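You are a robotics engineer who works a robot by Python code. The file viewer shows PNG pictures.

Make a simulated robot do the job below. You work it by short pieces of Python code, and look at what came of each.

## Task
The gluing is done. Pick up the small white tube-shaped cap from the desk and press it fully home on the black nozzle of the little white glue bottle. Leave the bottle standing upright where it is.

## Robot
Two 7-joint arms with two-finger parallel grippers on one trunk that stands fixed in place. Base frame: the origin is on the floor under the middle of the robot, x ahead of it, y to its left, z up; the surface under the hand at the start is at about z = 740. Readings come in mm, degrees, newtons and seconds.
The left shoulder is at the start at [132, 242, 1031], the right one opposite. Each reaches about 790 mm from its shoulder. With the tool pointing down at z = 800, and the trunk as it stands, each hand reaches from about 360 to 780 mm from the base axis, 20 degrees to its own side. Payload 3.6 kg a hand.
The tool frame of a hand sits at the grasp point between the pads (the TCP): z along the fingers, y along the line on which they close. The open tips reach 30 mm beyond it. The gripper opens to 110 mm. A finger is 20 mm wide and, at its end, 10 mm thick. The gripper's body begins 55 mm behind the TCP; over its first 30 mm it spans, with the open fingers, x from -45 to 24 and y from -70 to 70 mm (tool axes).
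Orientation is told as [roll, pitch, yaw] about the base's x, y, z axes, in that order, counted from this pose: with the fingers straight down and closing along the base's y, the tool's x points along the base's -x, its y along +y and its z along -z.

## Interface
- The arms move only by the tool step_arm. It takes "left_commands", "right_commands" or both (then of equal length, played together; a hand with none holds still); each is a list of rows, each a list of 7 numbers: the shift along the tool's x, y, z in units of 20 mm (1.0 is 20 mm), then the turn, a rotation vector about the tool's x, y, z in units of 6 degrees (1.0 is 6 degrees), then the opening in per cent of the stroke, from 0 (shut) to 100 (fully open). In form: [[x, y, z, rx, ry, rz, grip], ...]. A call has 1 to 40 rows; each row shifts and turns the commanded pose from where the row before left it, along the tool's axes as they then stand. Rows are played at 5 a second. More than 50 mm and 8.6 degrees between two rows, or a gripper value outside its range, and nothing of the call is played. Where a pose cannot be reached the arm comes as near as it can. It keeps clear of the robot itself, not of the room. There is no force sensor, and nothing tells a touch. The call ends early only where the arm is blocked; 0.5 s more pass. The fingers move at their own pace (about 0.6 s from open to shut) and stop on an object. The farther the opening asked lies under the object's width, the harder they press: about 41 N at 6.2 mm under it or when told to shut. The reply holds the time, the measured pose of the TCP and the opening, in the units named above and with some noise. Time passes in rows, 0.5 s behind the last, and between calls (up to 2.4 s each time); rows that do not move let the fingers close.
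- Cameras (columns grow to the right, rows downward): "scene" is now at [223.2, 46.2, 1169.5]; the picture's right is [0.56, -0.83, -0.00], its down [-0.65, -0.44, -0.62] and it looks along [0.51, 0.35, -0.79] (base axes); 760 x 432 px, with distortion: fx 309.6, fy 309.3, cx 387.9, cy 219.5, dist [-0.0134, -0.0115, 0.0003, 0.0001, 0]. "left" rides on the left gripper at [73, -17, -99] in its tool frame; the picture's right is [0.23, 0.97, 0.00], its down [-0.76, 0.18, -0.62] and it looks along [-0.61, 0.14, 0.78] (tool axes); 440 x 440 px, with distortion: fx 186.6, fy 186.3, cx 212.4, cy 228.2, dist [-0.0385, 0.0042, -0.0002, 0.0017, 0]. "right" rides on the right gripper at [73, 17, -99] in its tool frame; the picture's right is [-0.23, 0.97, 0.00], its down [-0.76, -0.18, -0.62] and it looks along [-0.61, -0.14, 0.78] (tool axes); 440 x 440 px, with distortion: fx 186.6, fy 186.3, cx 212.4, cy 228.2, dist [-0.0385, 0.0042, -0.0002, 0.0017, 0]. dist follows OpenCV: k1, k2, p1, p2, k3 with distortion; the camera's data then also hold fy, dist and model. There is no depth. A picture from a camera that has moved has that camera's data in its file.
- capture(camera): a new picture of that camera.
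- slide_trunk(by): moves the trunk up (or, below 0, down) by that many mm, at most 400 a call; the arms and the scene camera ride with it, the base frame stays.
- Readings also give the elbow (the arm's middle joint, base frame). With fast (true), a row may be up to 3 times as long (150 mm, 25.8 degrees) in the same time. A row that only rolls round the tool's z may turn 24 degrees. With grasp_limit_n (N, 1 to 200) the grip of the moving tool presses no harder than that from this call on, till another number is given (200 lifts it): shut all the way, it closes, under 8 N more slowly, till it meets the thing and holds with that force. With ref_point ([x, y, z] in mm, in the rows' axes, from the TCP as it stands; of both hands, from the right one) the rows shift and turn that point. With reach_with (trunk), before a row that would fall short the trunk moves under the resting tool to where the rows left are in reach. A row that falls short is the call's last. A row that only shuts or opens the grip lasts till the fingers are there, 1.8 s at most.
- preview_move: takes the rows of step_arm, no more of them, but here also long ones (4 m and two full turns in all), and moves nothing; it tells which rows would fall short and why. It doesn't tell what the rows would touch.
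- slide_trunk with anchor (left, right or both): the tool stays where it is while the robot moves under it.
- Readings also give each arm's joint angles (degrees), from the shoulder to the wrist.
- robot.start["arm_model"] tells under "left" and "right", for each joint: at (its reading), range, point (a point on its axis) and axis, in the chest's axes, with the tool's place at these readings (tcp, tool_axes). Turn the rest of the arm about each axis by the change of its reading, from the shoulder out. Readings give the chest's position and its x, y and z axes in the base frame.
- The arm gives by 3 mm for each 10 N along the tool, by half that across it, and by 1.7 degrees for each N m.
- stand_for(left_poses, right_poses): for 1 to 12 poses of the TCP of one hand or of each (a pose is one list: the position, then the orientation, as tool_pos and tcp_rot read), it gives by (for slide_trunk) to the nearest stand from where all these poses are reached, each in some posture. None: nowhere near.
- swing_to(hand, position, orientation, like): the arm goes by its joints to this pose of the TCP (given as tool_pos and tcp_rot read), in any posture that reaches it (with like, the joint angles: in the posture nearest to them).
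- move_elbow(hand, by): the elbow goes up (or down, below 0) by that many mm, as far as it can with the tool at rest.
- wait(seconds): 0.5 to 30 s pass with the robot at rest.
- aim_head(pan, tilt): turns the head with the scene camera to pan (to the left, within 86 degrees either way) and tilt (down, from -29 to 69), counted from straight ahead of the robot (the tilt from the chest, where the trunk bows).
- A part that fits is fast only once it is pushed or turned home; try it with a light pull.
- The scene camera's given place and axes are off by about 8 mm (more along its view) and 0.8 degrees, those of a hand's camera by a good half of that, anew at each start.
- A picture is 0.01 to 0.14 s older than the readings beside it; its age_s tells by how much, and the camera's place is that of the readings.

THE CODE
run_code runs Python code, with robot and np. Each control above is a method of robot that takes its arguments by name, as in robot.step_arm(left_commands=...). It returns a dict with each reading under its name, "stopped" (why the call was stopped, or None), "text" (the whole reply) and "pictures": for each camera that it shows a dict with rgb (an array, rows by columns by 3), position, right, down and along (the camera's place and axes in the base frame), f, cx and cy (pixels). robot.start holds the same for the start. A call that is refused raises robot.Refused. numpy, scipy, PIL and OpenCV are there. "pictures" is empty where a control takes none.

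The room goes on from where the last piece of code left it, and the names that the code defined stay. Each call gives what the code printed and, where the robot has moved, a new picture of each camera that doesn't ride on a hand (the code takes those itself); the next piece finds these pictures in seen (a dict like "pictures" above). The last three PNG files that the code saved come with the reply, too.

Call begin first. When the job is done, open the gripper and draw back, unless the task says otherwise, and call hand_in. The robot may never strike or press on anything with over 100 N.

Request:
begin()

```text
The code runs in /workdir/runs/start0.
t: 0.0
left_tool_pos: [495.8, 242.3, 1029.7]
left_tcp_rot: [0.0, -0.1, 0.1]
left_grip_width: 109.9
left_joint angles: [139.2, 50.1, -94.4, 105.5, 161.4, -129.6, 104.3]
left_elbow: [320.9, 460.7, 1140.3]
right_tool_pos: [462.8, 32.6, 1070.1]
right_tcp_rot: [0.1, 0.1, 0.1]
right_grip_width: 109.9
right_joint angles: [144.6, 5.4, -91.9, 83.1, -93.9, 117.9, -140.8]
right_elbow: [385.9, -240.5, 1215.1]
trunk travel left (down, up): [-150.0, 613.0]
chest position: [113.3, 1.1, 1036.4]
chest axes: [[0.9497, 0.0003, -0.3132], [-0.0004, 1.0, -0.0001], [0.3132, 0.0003, 0.9497]]
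head pan, tilt: [34.2, 51.9]
at 0 s; pictures: scene
```

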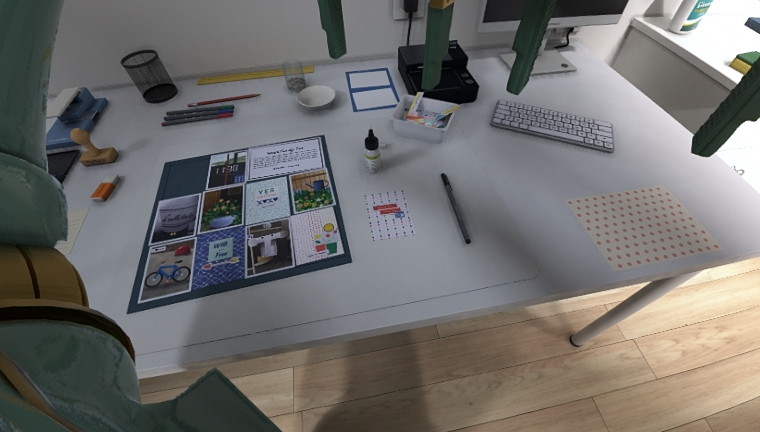

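```python
from PIL import Image
import cv2
print(robot.start.keys())
p=robot.start['pictures']['scene']
print({k:v for k,v in p.items() if k!='rgb'})
def save(p,name,box=None,s=1):
    im=Image.fromarray(p['rgb'] if isinstance(p,dict) else p)
    if box: im=im.crop(box)
    im=im.resize((int(im.width*s),int(im.height*s)),Image.BICUBIC)
    im.save(name)
save(p,'a.png',(300,70,500,250),5)
L=robot.capture(camera='left');R=robot.capture(camera='right')
print(L['text'])
save(L['pictures']['left'],'l.png',s=2);save(R['pictures']['right'],'r.png',s=2)
print(robot.start['arm_model'])
```

```text
dict_keys(['stopped', 'text', 't', 'left_tool_pos', 'left_tcp_rot', 'left_grip_width', 'left_joint angles', 'left_elbow', 'right_tool_pos', 'right_tcp_rot', 'right_grip_width', 'right_joint angles', 'right_elbow', 'trunk travel left (down, up)', 'chest position', 'chest axes', 'head pan, tilt', 'pictures', 'arm_model'])
{'position': array([ 223.2,   46.2, 1169.5]), 'right': array([ 5.630e-01, -8.264e-01, -3.000e-04]), 'down': array([-0.651 , -0.4433, -0.6161]), 'along': array([ 0.5091,  0.3471, -0.7876]), 'f': 309.6, 'cx': 387.9, 'cy': 219.5, 'fy': 309.3, 'dist': array([-0.0134, -0.0115,  0.0003,  0.0001,  0.    ]), 'model': 'radial', 'age_s': 0.027}
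taken
{'left': {'at': [139.18, 50.05, -94.35, 105.5, 161.36, -129.57, 104.34], 'range': [[-66.0, 170.0], [-23.0, 147.0], [-147.0, 147.0], [2.0, 144.0], [-164.0, 164.0], [-164.0, 164.0], [-172.0, 172.0]], 'point': [[19.2, 173.5, 0.1], [19.2, 241.6, 0.1], [58.4, 313.3, 45.6], [166.3, 462.1, 167.3], [221.5, 402.9, 220.1], [304.7, 241.9, 294.5], [321.9, 241.9, 242.3]], 'axis': [[0.0, -1.0, -0.0001], [-0.7572, -0.0001, 0.6532], [-0.4194, -0.7666, -0.4863], [0.717, 0.0489, -0.6954], [-0.4245, 0.8218, -0.3799], [-0.9537, 0.2138, 0.2117], [-0.3137, 0.0001, 0.9495]], 'slides': [False, False, False, False, False, False, False], 'tcp': [364.3, 241.9, 114.1], 'tool_axes': [[-0.9495, -0.0008, -0.3137], [-0.0007, 1.0, -0.0003], [0.3137, -0.0001, -0.9495]]}, 'right': {'at': [144.57, 5.41, -91.88, 83.09, -93.88, 117.89, -140.83], 'range': [[-66.0, 170.0], [-23.0, 147.0], [-147.0, 147.0], [2.0, 144.0], [-164.0, 164.0], [-164.0, 164.0], [-172.0, 172.0]], 'point': [[19.2, -173.8, 0.1], [19.2, -241.9, 0.1], [73.2, -250.7, 76.0], [201.5, -242.3, 255.0], [231.7, -158.5, 292.6], [261.1, 32.7, 323.0], [278.3, 32.7, 270.7]], 'axis': [[0.0, -1.0, -0.0001], [0.8152, 0.0001, -0.5792], [0.5766, -0.0944, 0.8115], [-0.813, 0.0325, 0.5814], [0.1501, 0.9764, 0.1553], [-0.3634, 0.6709, -0.6464], [0.3129, -0.0001, -0.9498]], 'slides': [False, False, False, False, False, False, False], 'tcp': [320.6, 32.7, 142.5], 'tool_axes': [[-0.9498, -0.0007, -0.3129], [-0.0007, 1.0, -0.0003], [0.3129, -0.0001, -0.9498]]}}
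at 0 s; pictures: a.png, l.png, r.png
```

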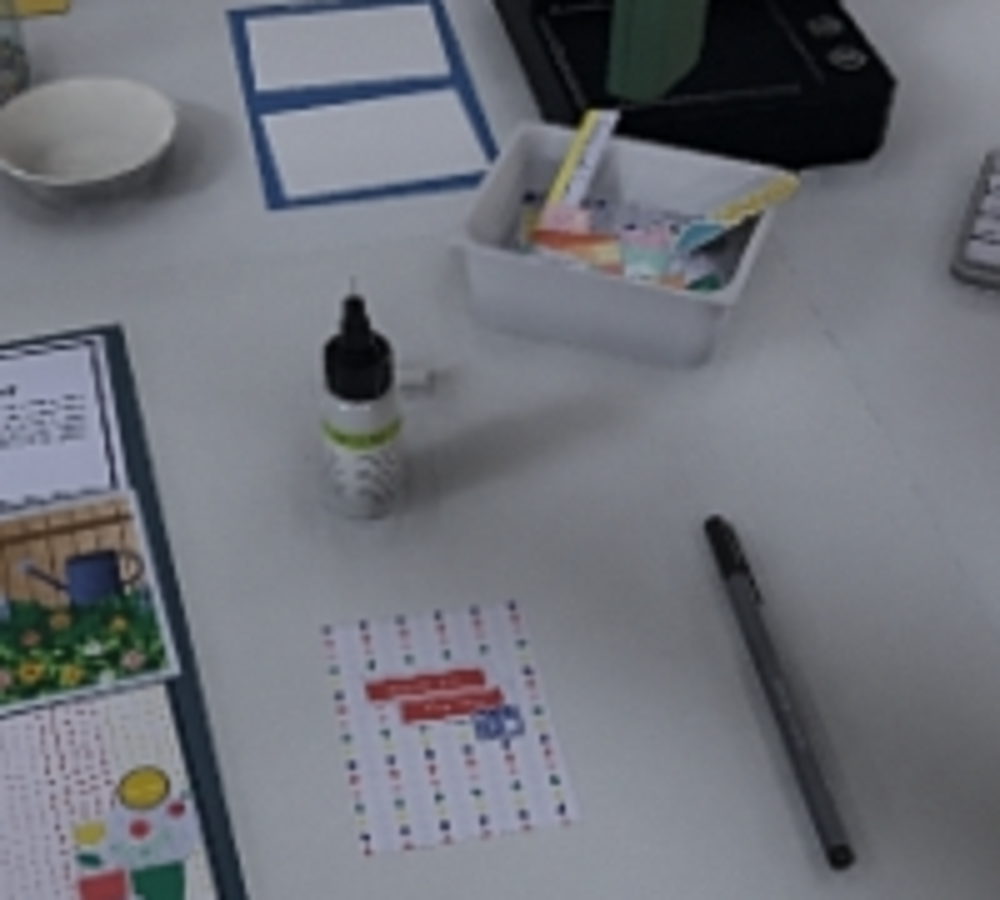

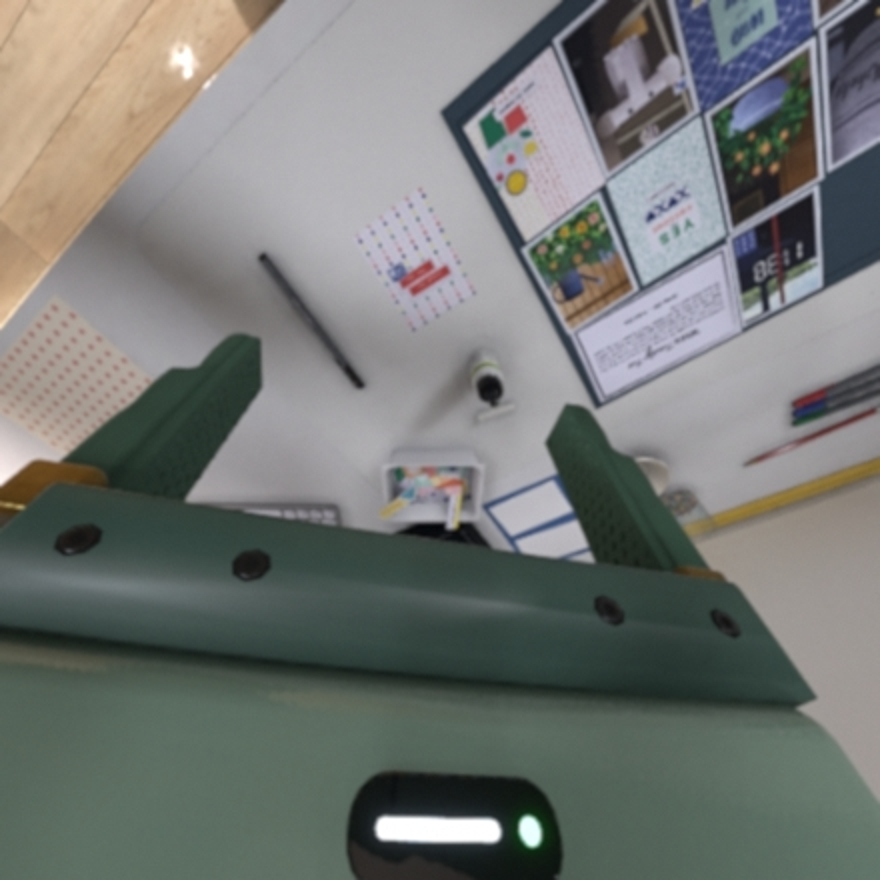

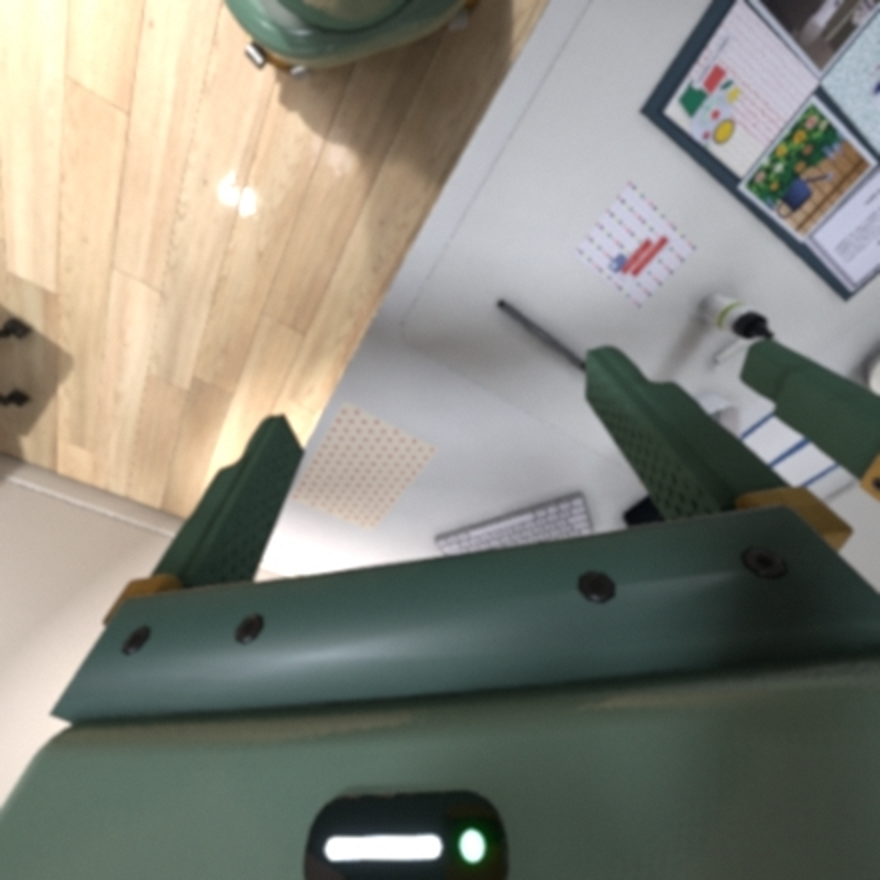

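```python
from scipy.spatial.transform import Rotation as Rot
R0=np.diag([-1.,1,-1])
def rpy2R(r): return Rot.from_euler('xyz',r,degrees=True).as_matrix()@R0
def R2rpy(R): return Rot.from_matrix(R@R0.T).as_euler('xyz',degrees=True)
def Kof(p): return np.array([[p['f'],0,p['cx']],[0,p.get('fy',p['f']),p['cy']],[0,0,1]])
def Rc(p): return np.array([p['right'],p['down'],p['along']]).T
def ray(p,u,v):
    x=cv2.undistortPoints(np.array([[[u,v]]],float),Kof(p),np.array(p['dist'],float))[0,0]
    d=Rc(p)@np.array([x[0],x[1],1]);return np.array(p['position'],float),d/np.linalg.norm(d)
def onz(p,u,v,z):
    o,d=ray(p,u,v);return o+d*(z-o[2])/d[2]
def proj(p,X):
    X=np.atleast_2d(np.array(X,float));c=(X-np.array(p['position']))@Rc(p)
    r=cv2.projectPoints(c,np.zeros(3),np.zeros(3),Kof(p),np.array(p['dist'],float))[0][:,0]
    return r
def tri(obs):
    A=np.zeros((3,3));b=np.zeros(3)
    for p,u,v in obs:
        o,d=ray(p,u,v);M=np.eye(3)-np.outer(d,d);A+=M;b+=M@o
    X=np.linalg.solve(A,b)
    return X,[np.round(proj(p,X)[0]-[u,v],2) for p,u,v in obs]
S0=robot.start['pictures']['scene'];L0=L['pictures']['left'];Rr0=R['pictures']['right']
def crop(p,name,c,h,s=None):
    x0=int(round(c[0]-h));y0=int(round(c[1]-h));s=s or 900//(2*h)
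    im=Image.fromarray(p['rgb']).crop((x0,y0,x0+2*h,y0+2*h)).resize((2*h*s,2*h*s),Image.BICUBIC)
    im.save(name);print(name,'origin',x0,y0,'scale',s,' (u=x0+(X+.5)/s-.5)')
crop(L0,'l.png',(245,195),30);crop(Rr0,'r.png',(368,165),30);crop(S0,'a.png',(374,150),30)
print(onz(S0,373.5,168,740),onz(S0,385,145.5,745))
print(onz(L0,240,208,745),onz(L0,256,204,745))
```

```text
l.png origin 215 165 scale 15  (u=x0+(X+.5)/s-.5)
r.png origin 338 135 scale 15  (u=x0+(X+.5)/s-.5)
a.png origin 344 120 scale 15  (u=x0+(X+.5)/s-.5)
[594.01500446 334.27962923 740.        ] [660.75623711 351.96575149 745.        ]
[644.23674752 345.3081595  745.        ] [624.67732413 378.96501924 745.        ]
at 0 s; pictures: l.png, r.png, a.png
```

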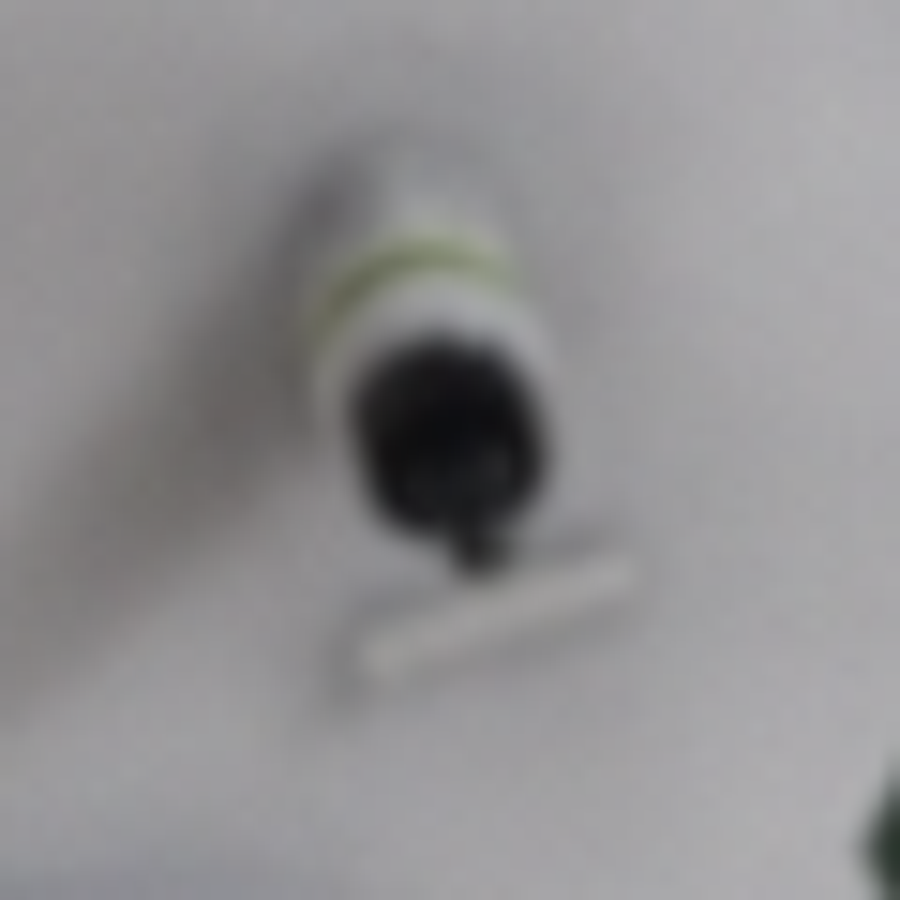

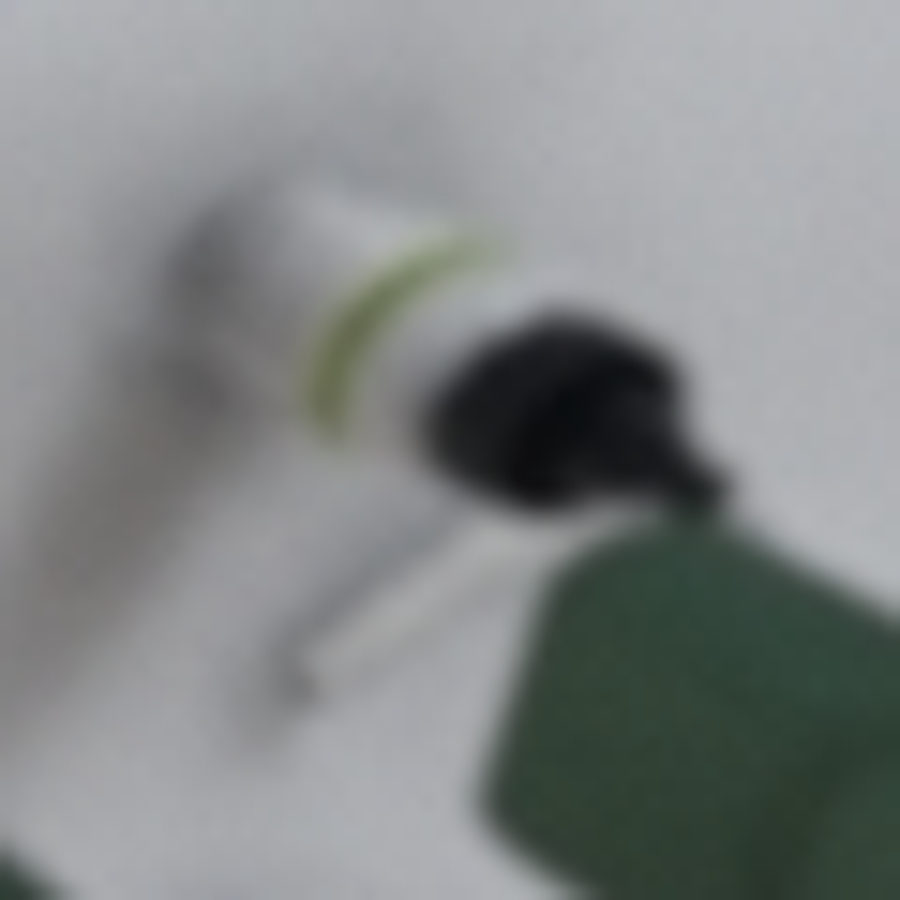

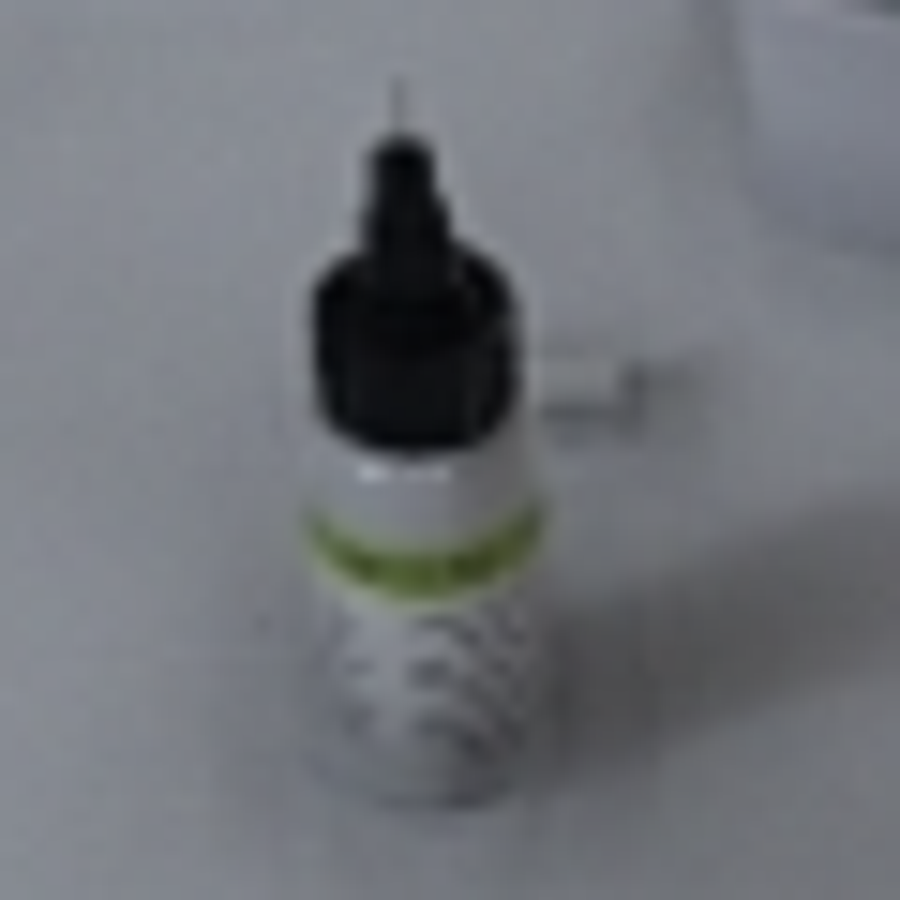

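```python
def uv(x0,y0,s,X,Y): return (x0+(X+.5)/s-.5,y0+(Y+.5)/s-.5)
print('noz',tri([(L0,*uv(215,165,15,482,550)),(Rr0,*uv(338,135,15,705,490)),(S0,*uv(344,120,15,402,155))]))
print('capend',tri([(L0,*uv(215,165,15,365,665)),(Rr0,*uv(338,135,15,305,680)),(S0,*uv(344,120,15,630,385))]))
ST={}
def upd(r):
    for k,v in r.items():
        if k not in('pictures','text'): ST[k]=v
    return r
upd(robot.start)
def pose(h): return np.array(ST[h+'_tool_pos'],float),rpy2R(ST[h+'_tcp_rot'])
GR={'left':100,'right':100}
def rows_to(P0,Ra,P1,Rb,g,step=30,rstep=7,n=None):
    rv=Rot.from_matrix(Ra.T@Rb).as_rotvec()
    if n is None: n=max(1,int(np.ceil(max(np.linalg.norm(P1-P0)/step,np.degrees(np.linalg.norm(rv))/rstep))))
    rows=[];R=Ra.copy()
    for i in range(n):
        d=R.T@((P1-P0)/n)
        rows.append([*(d/20),*(np.degrees(rv/n)/6),g]);R=R@Rot.from_rotvec(rv/n).as_matrix()
    return [[float(x) for x in r] for r in rows]
def show(h):
    print(h,ST[h+'_tool_pos'],ST[h+'_tcp_rot'],'w',ST[h+'_grip_width'],'j',ST[h+'_joint angles'],'el',ST[h+'_elbow'],'stopped',ST['stopped'])
def go(h,P,R=None,g=None,step=30,rstep=7,prev=False,**kw):
    P0,Ra=pose(h)
    if R is None:R=Ra
    R=np.array(R,float)
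    if R.shape==(3,):R=rpy2R(R)
    if g is None:g=GR[h]
    rows=rows_to(P0,Ra,np.array(P,float),R,g,step,rstep)
    if prev:
        r=robot.preview_move(**{h+'_commands':rows});print(r['text']);return r
    GR[h]=g
    for i in range(0,len(rows),40):
        r=upd(robot.step_arm(**{h+'_commands':rows[i:i+40]},**kw))
        if r['stopped']:print(r['text']);break
    show(h);return r
def cap(c):
    r=robot.capture(camera=c);return r['pictures'][c]
go('left',[600,350,900],[0,0,0],prev=True)
```

```text
noz (array([567.90076136, 317.52199198, 854.02925428]), [array([-0.61,  1.06]), array([ 0.01, -0.92]), array([-0.37,  0.04])])
capend (array([634.30612373, 334.46474044, 771.32723308]), [array([-0.69,  0.82]), array([-0.44, -0.56]), array([-0.93, -0.15])])
every row is in reach
at 0 s; pictures: scene
```

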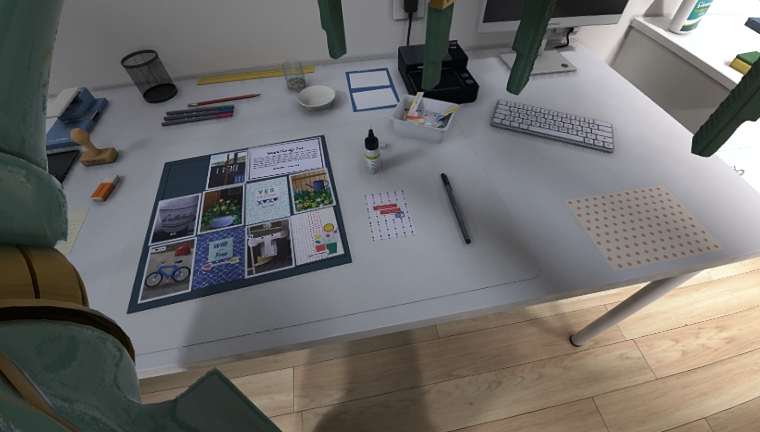

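```python
V={}
go('left',[600,330,950],[0,0,0]);V['a']=cap('left')
go('left',[660,400,930],[0,0,0]);V['b']=cap('left')
go('left',[660,290,930],[0,0,0]);V['c']=cap('left')
for k in 'abc': save(V[k],k+'.png',s=2)
```

```text
left [598.2, 328.9, 950.5] [0.0, -0.1, 0.1] w 109.9 j [121.0, 50.0, -89.1, 83.0, 142.0, -127.0, 78.9] el [350.4, 462.9, 1081.1] stopped None
left [661.2, 400.5, 929.5] [-0.2, 0.4, 0.1] w 109.9 j [115.2, 42.6, -84.3, 54.6, 133.6, -127.2, 57.4] el [379.2, 432.8, 1064.9] stopped None
left [658.7, 289.4, 931.7] [0.2, 0.1, -0.3] w 109.9 j [116.5, 36.1, -87.1, 65.2, 136.2, -124.4, 72.6] el [395.8, 403.7, 1072.2] stopped None
at 5 s; pictures: scene, a.png, b.png, c.png
```

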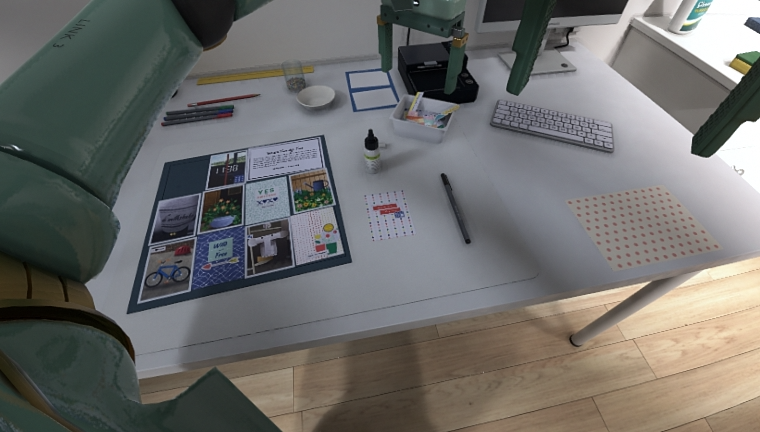

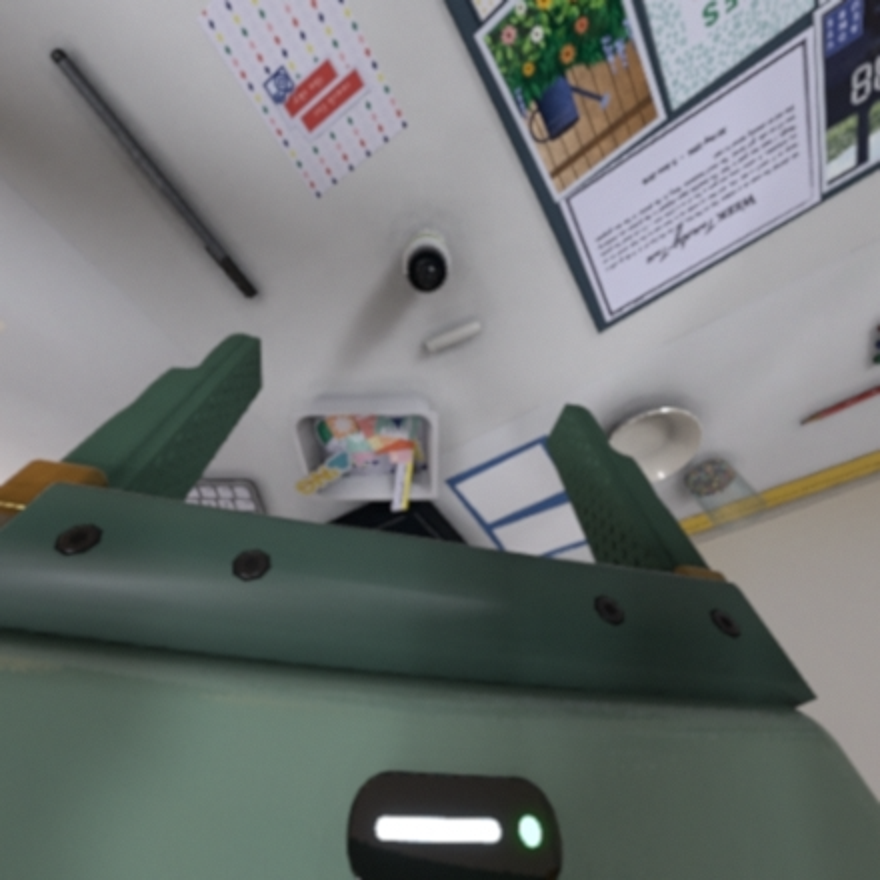

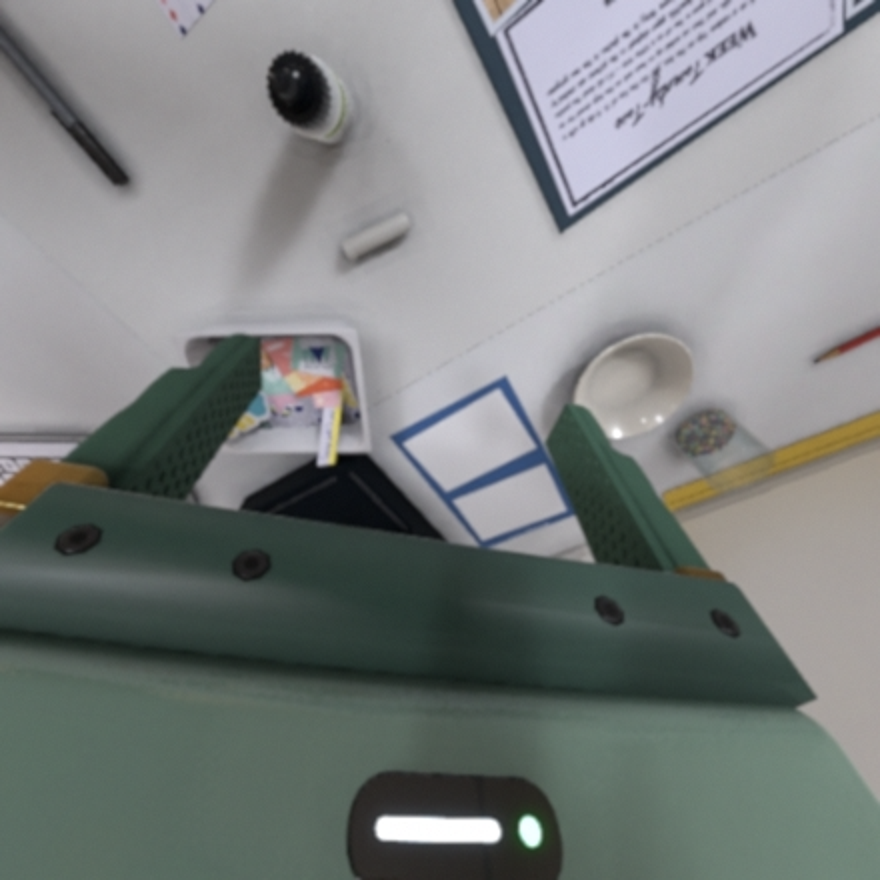

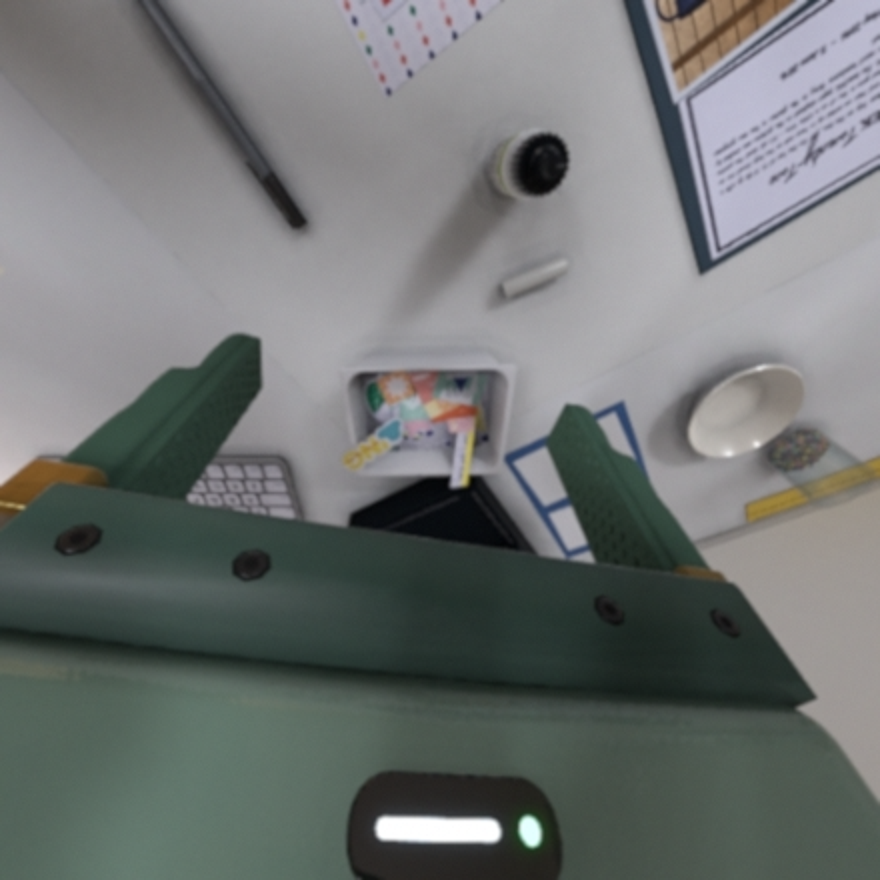

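```python
print('corner',tri([(V['a'],300.5,165.5),(V['b'],280.5,116),(V['c'],350.5,136.5),(L0,299,203.5)]))
print('capA',tri([(V['a'],212.5,173.5),(V['b'],172.5,125.5),(V['c'],251,145)]))
print('capB',tri([(V['a'],239.5,163),(V['b'],204,110),(V['c'],283.5,131.5)]))
crop(V['a'],'a.png',(226,168),25);crop(V['b'],'b.png',(188,118),25);crop(V['c'],'c.png',(267,138),25)
```

```text
corner (array([600.75486493, 479.77367389, 743.09162907]), [array([-0.05, -0.06]), array([ 0.58, -0.04]), array([ 0.01, -0.23]), array([-0.28,  0.13])])
capA (array([643.89903286, 340.48400146, 753.1513521 ]), [array([ 0.78, -0.26]), array([-0.65,  0.25]), array([-0.33,  0.05])])
capB (array([617.11082335, 377.85726129, 753.31184792]), [array([ 0.51, -0.25]), array([-0.49,  0.22]), array([-0.15,  0.08])])
a.png origin 201 143 scale 18  (u=x0+(X+.5)/s-.5)
b.png origin 163 93 scale 18  (u=x0+(X+.5)/s-.5)
c.png origin 242 113 scale 18  (u=x0+(X+.5)/s-.5)
at 5 s; pictures: a.png, b.png, c.png
```

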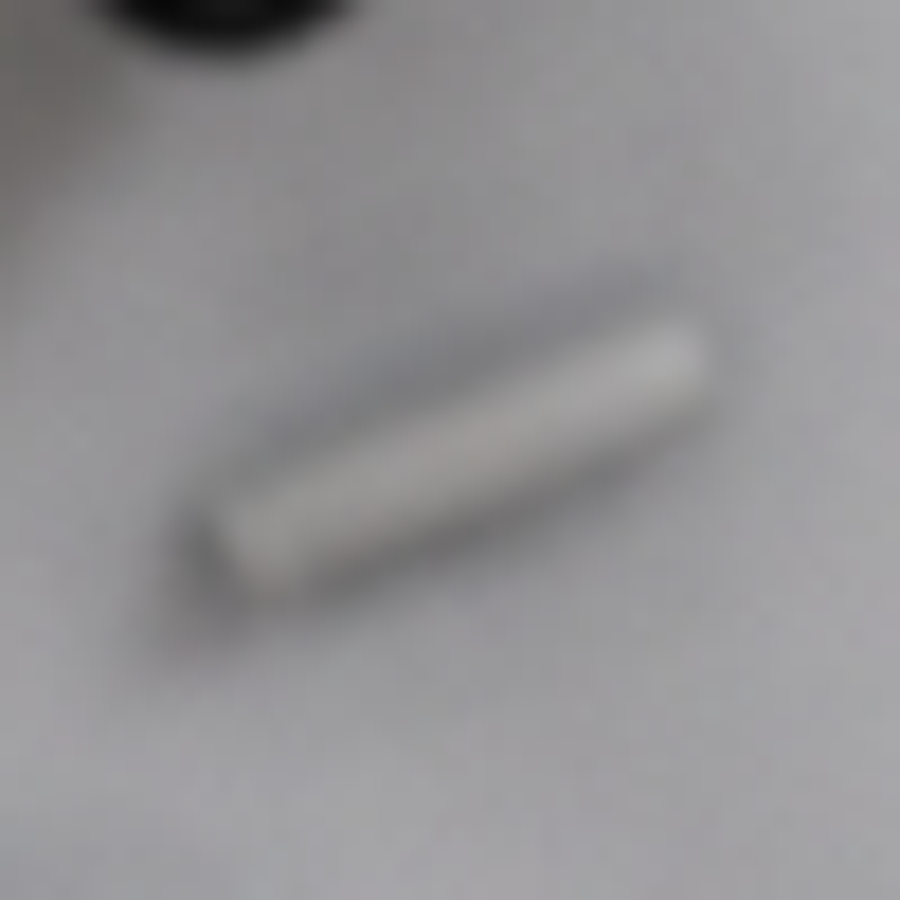

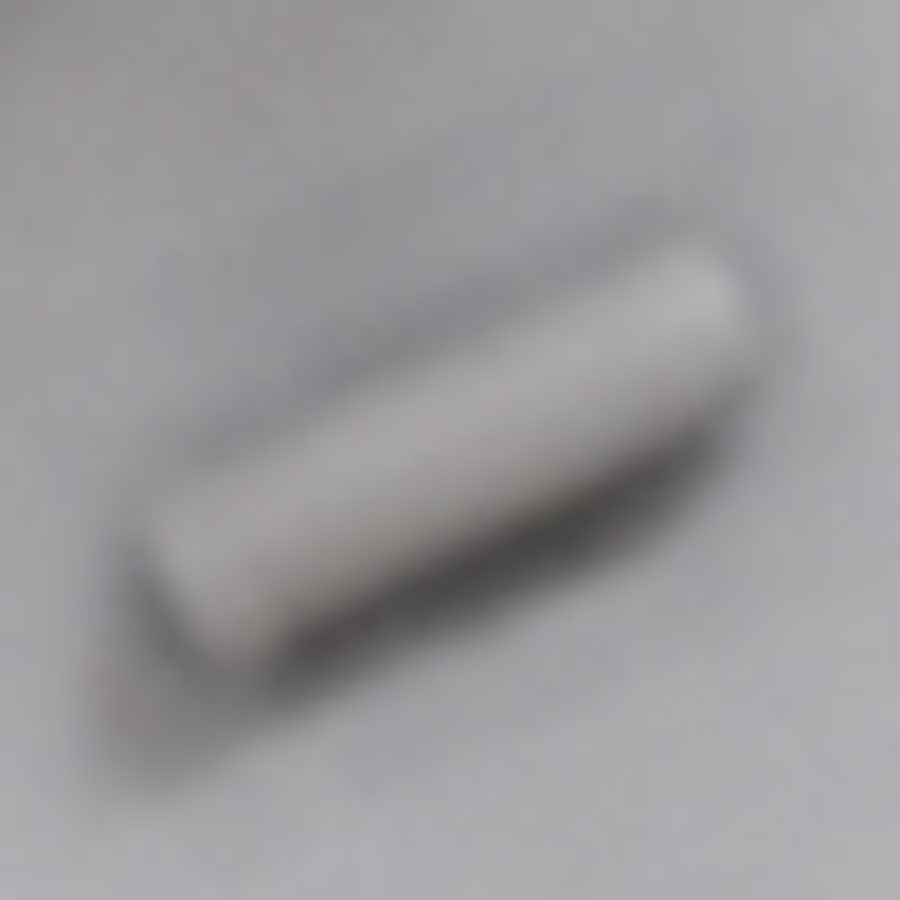

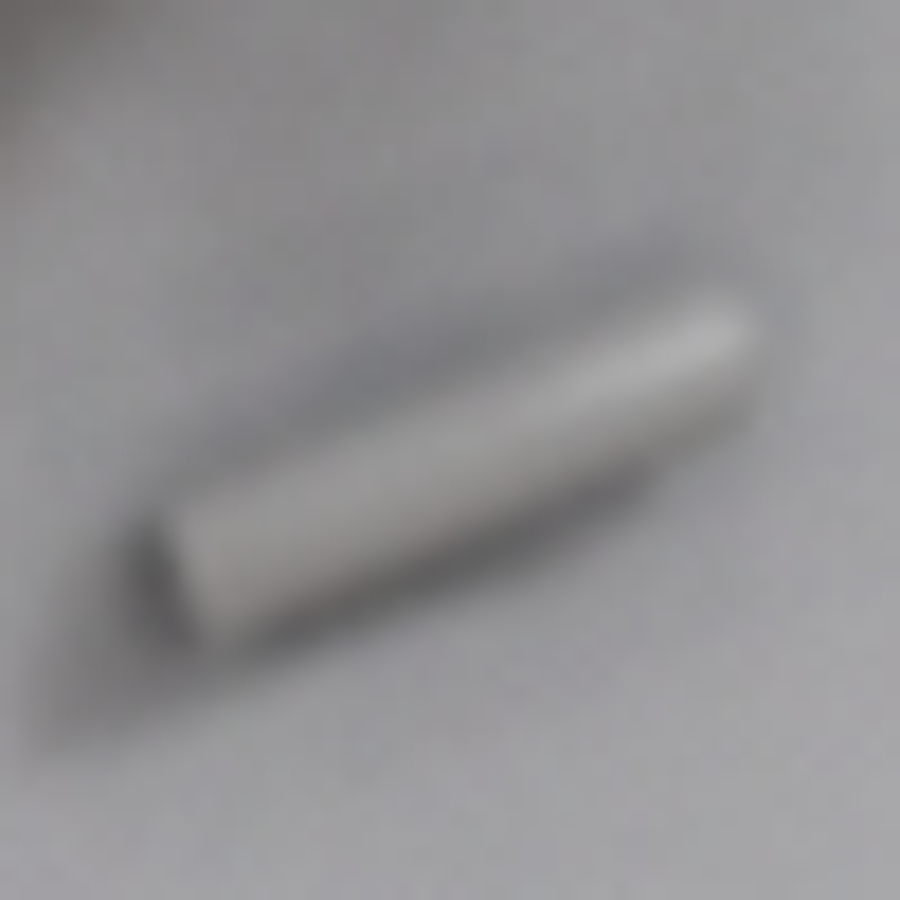

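```python
def snap(h,k):
    r=robot.capture(camera=h);p=r['pictures'][h];p['cam']=h;V[k]=p;return p
for k in 'abc':V[k]['cam']='left'
V['L0']=L0;L0['cam']='left'
go('left',[590,430,930],[0,0,-54]);snap('left','d')
go('left',[570,460,830],[0,0,-54]);snap('left','e')
for k in 'de': save(V[k],k+'.png',s=2)
crop(V['e'],'a.png',proj(V['e'],[630,359,750])[0],30)
```

```text
left [592.0, 430.3, 927.9] [0.5, 0.0, -54.1] w 109.9 j [108.1, 58.5, -73.1, 78.3, 136.4, -134.9, 15.5] el [320.5, 496.2, 1039.1] stopped None
left [569.6, 460.2, 831.4] [0.0, -0.3, -53.9] w 109.9 j [91.8, 65.1, -68.4, 82.9, 122.1, -117.4, 1.7] el [286.3, 516.5, 998.2] stopped None
a.png origin 156 222 scale 15  (u=x0+(X+.5)/s-.5)
at 8 s; pictures: scene, d.png, e.png, a.png
```

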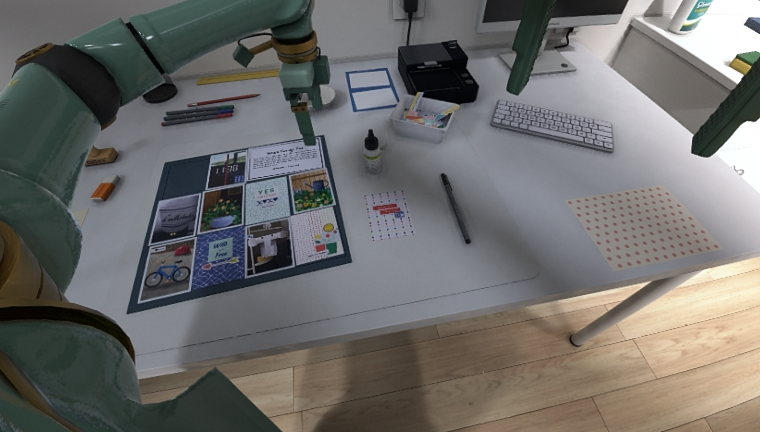

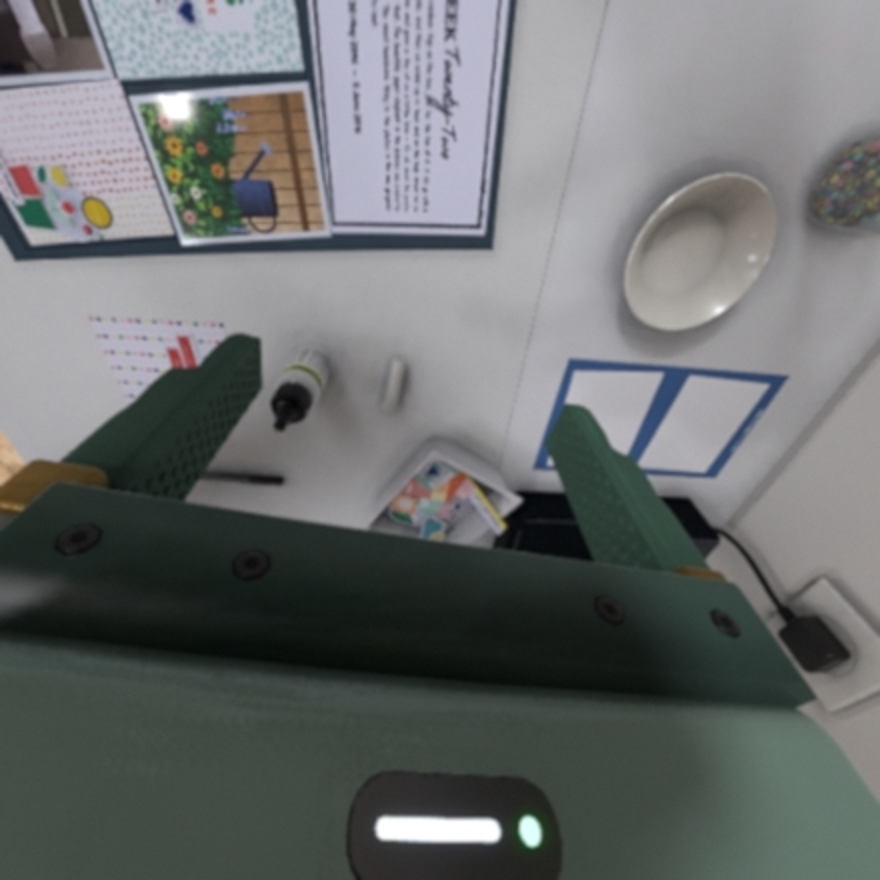

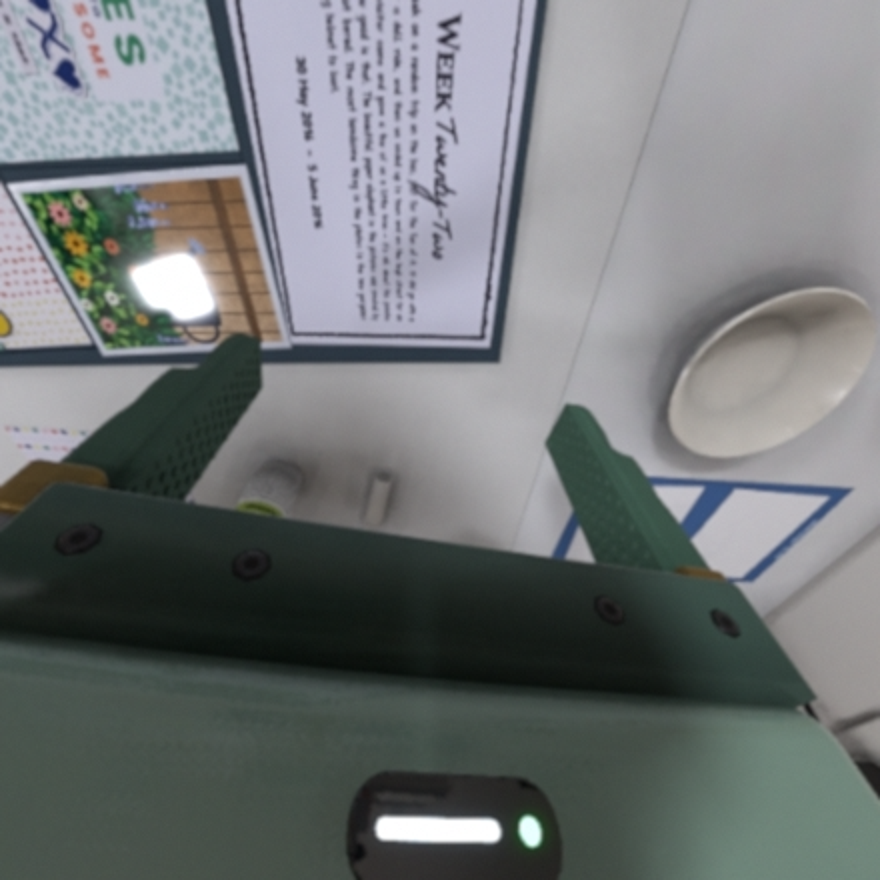

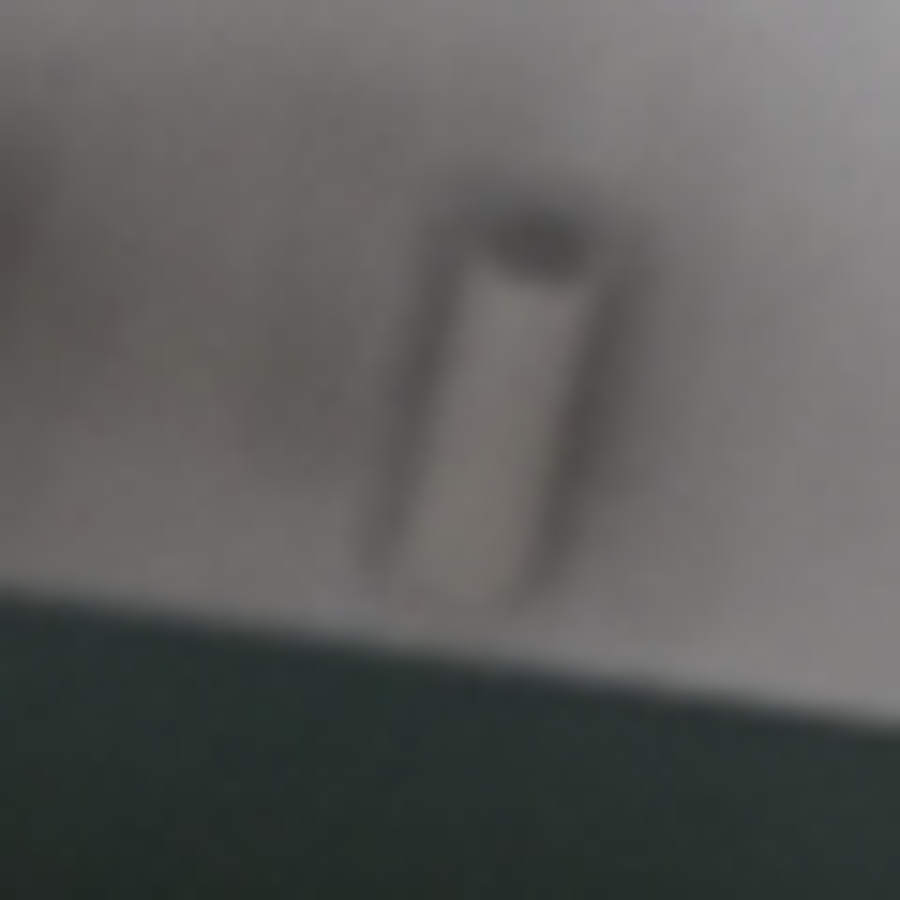

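```python
def RT(yaw,tilt=0,roll=0):
    # tilt>0: fingers swing forward (along heading yaw), camera goes underneath
    return Rot.from_euler('z',yaw,degrees=True).as_matrix()@Rot.from_euler('x',roll,degrees=True).as_matrix()@Rot.from_euler('y',-tilt,degrees=True).as_matrix()@R0
print(RT(-54,40))
go('left',[585,440,820],RT(-54,35));snap('left','f')
save(V['f'],'f.png',s=2)
crop(V['f'],'a.png',proj(V['f'],[630,359,750])[0],30)
s=cap('scene');save(s,'b.png',(160,0,420,200),4)
```

```text
[[-0.45026963  0.80901699  0.37782108]
 [ 0.61974297  0.58778525 -0.5200261 ]
 [-0.64278761  0.         -0.76604444]]
left [586.6, 440.1, 819.1] [-0.6, -34.9, -53.8] w 109.9 j [73.6, 73.6, -55.6, 83.2, 130.9, -79.6, -30.3] el [233.8, 535.3, 979.1] stopped None
a.png origin 166 161 scale 15  (u=x0+(X+.5)/s-.5)
at 10 s; pictures: scene, f.png, a.png, b.png
```

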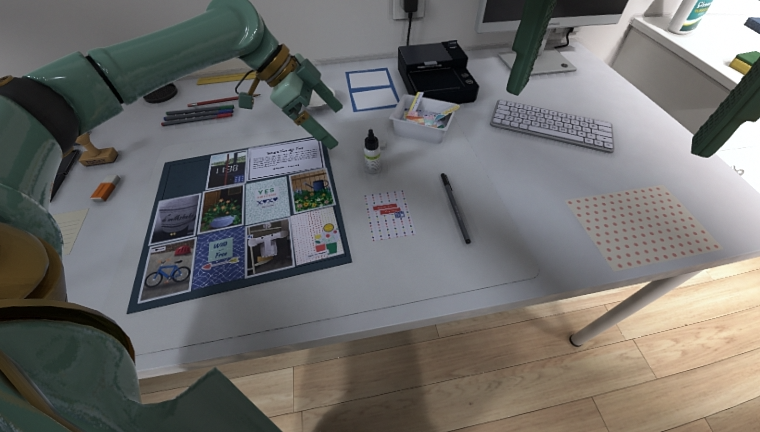

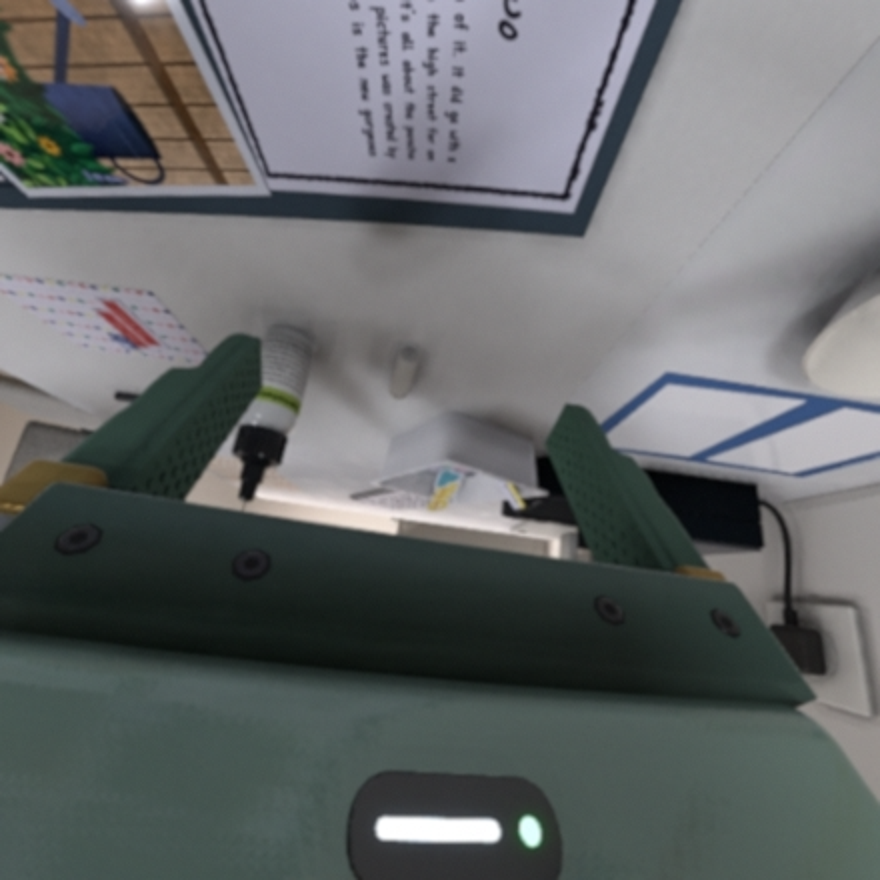

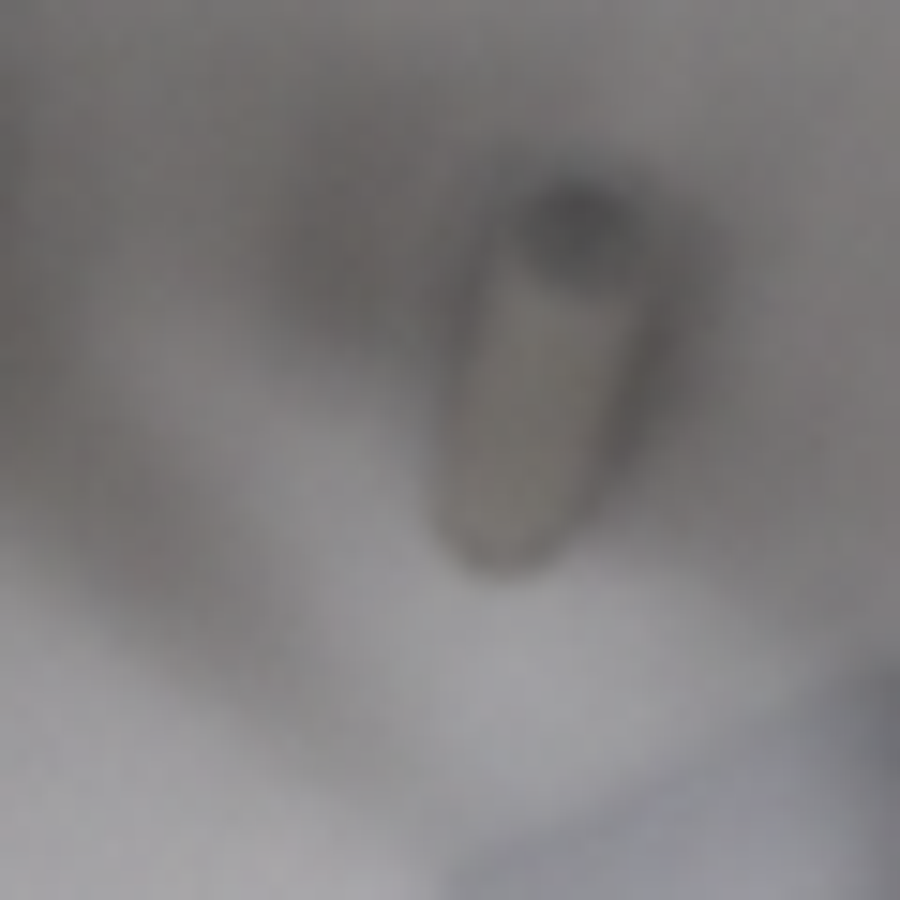

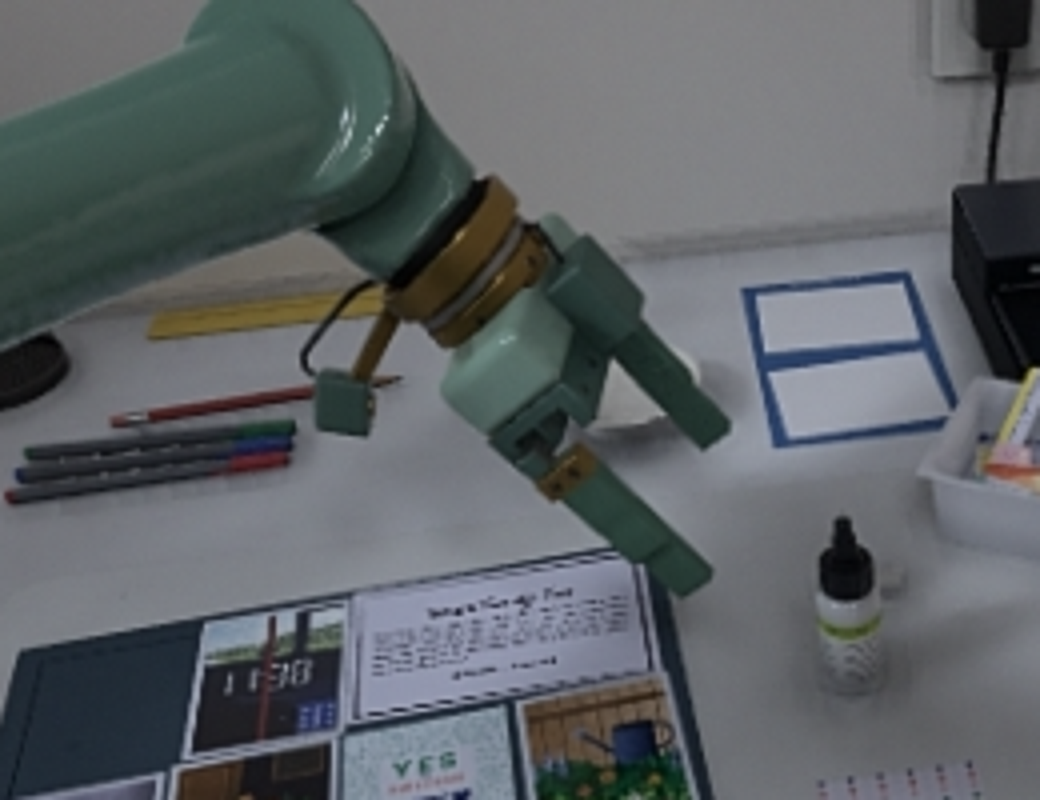

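```python
print(tri([(V['f'],123.5,248),(V['d'],139.5,212.5),(L0,*uv(215,165,15,482,550))]))
print(tri([(V['f'],123.5,248),(V['d'],139.5,212.5),(V['a'],213,134.5),(V['c'],275.5,78)]))
print(onz(V['f'],144,167,743))
crop(V['f'],'a.png',(135,208),56)
```

```text
(array([574.79479358, 325.54432417, 833.25703644]), [array([-0.58, -0.61]), array([0.9 , 1.78]), array([ 0.69, -0.73])])
(array([572.75286322, 323.81492545, 831.96820365]), [array([-2.8 , -2.23]), array([-0.95,  0.94]), array([0.68, 2.3 ]), array([0.54, 2.11])])
[568.74044778 336.77854619 743.        ]
a.png origin 79 152 scale 8  (u=x0+(X+.5)/s-.5)
at 10 s; pictures: a.png
```

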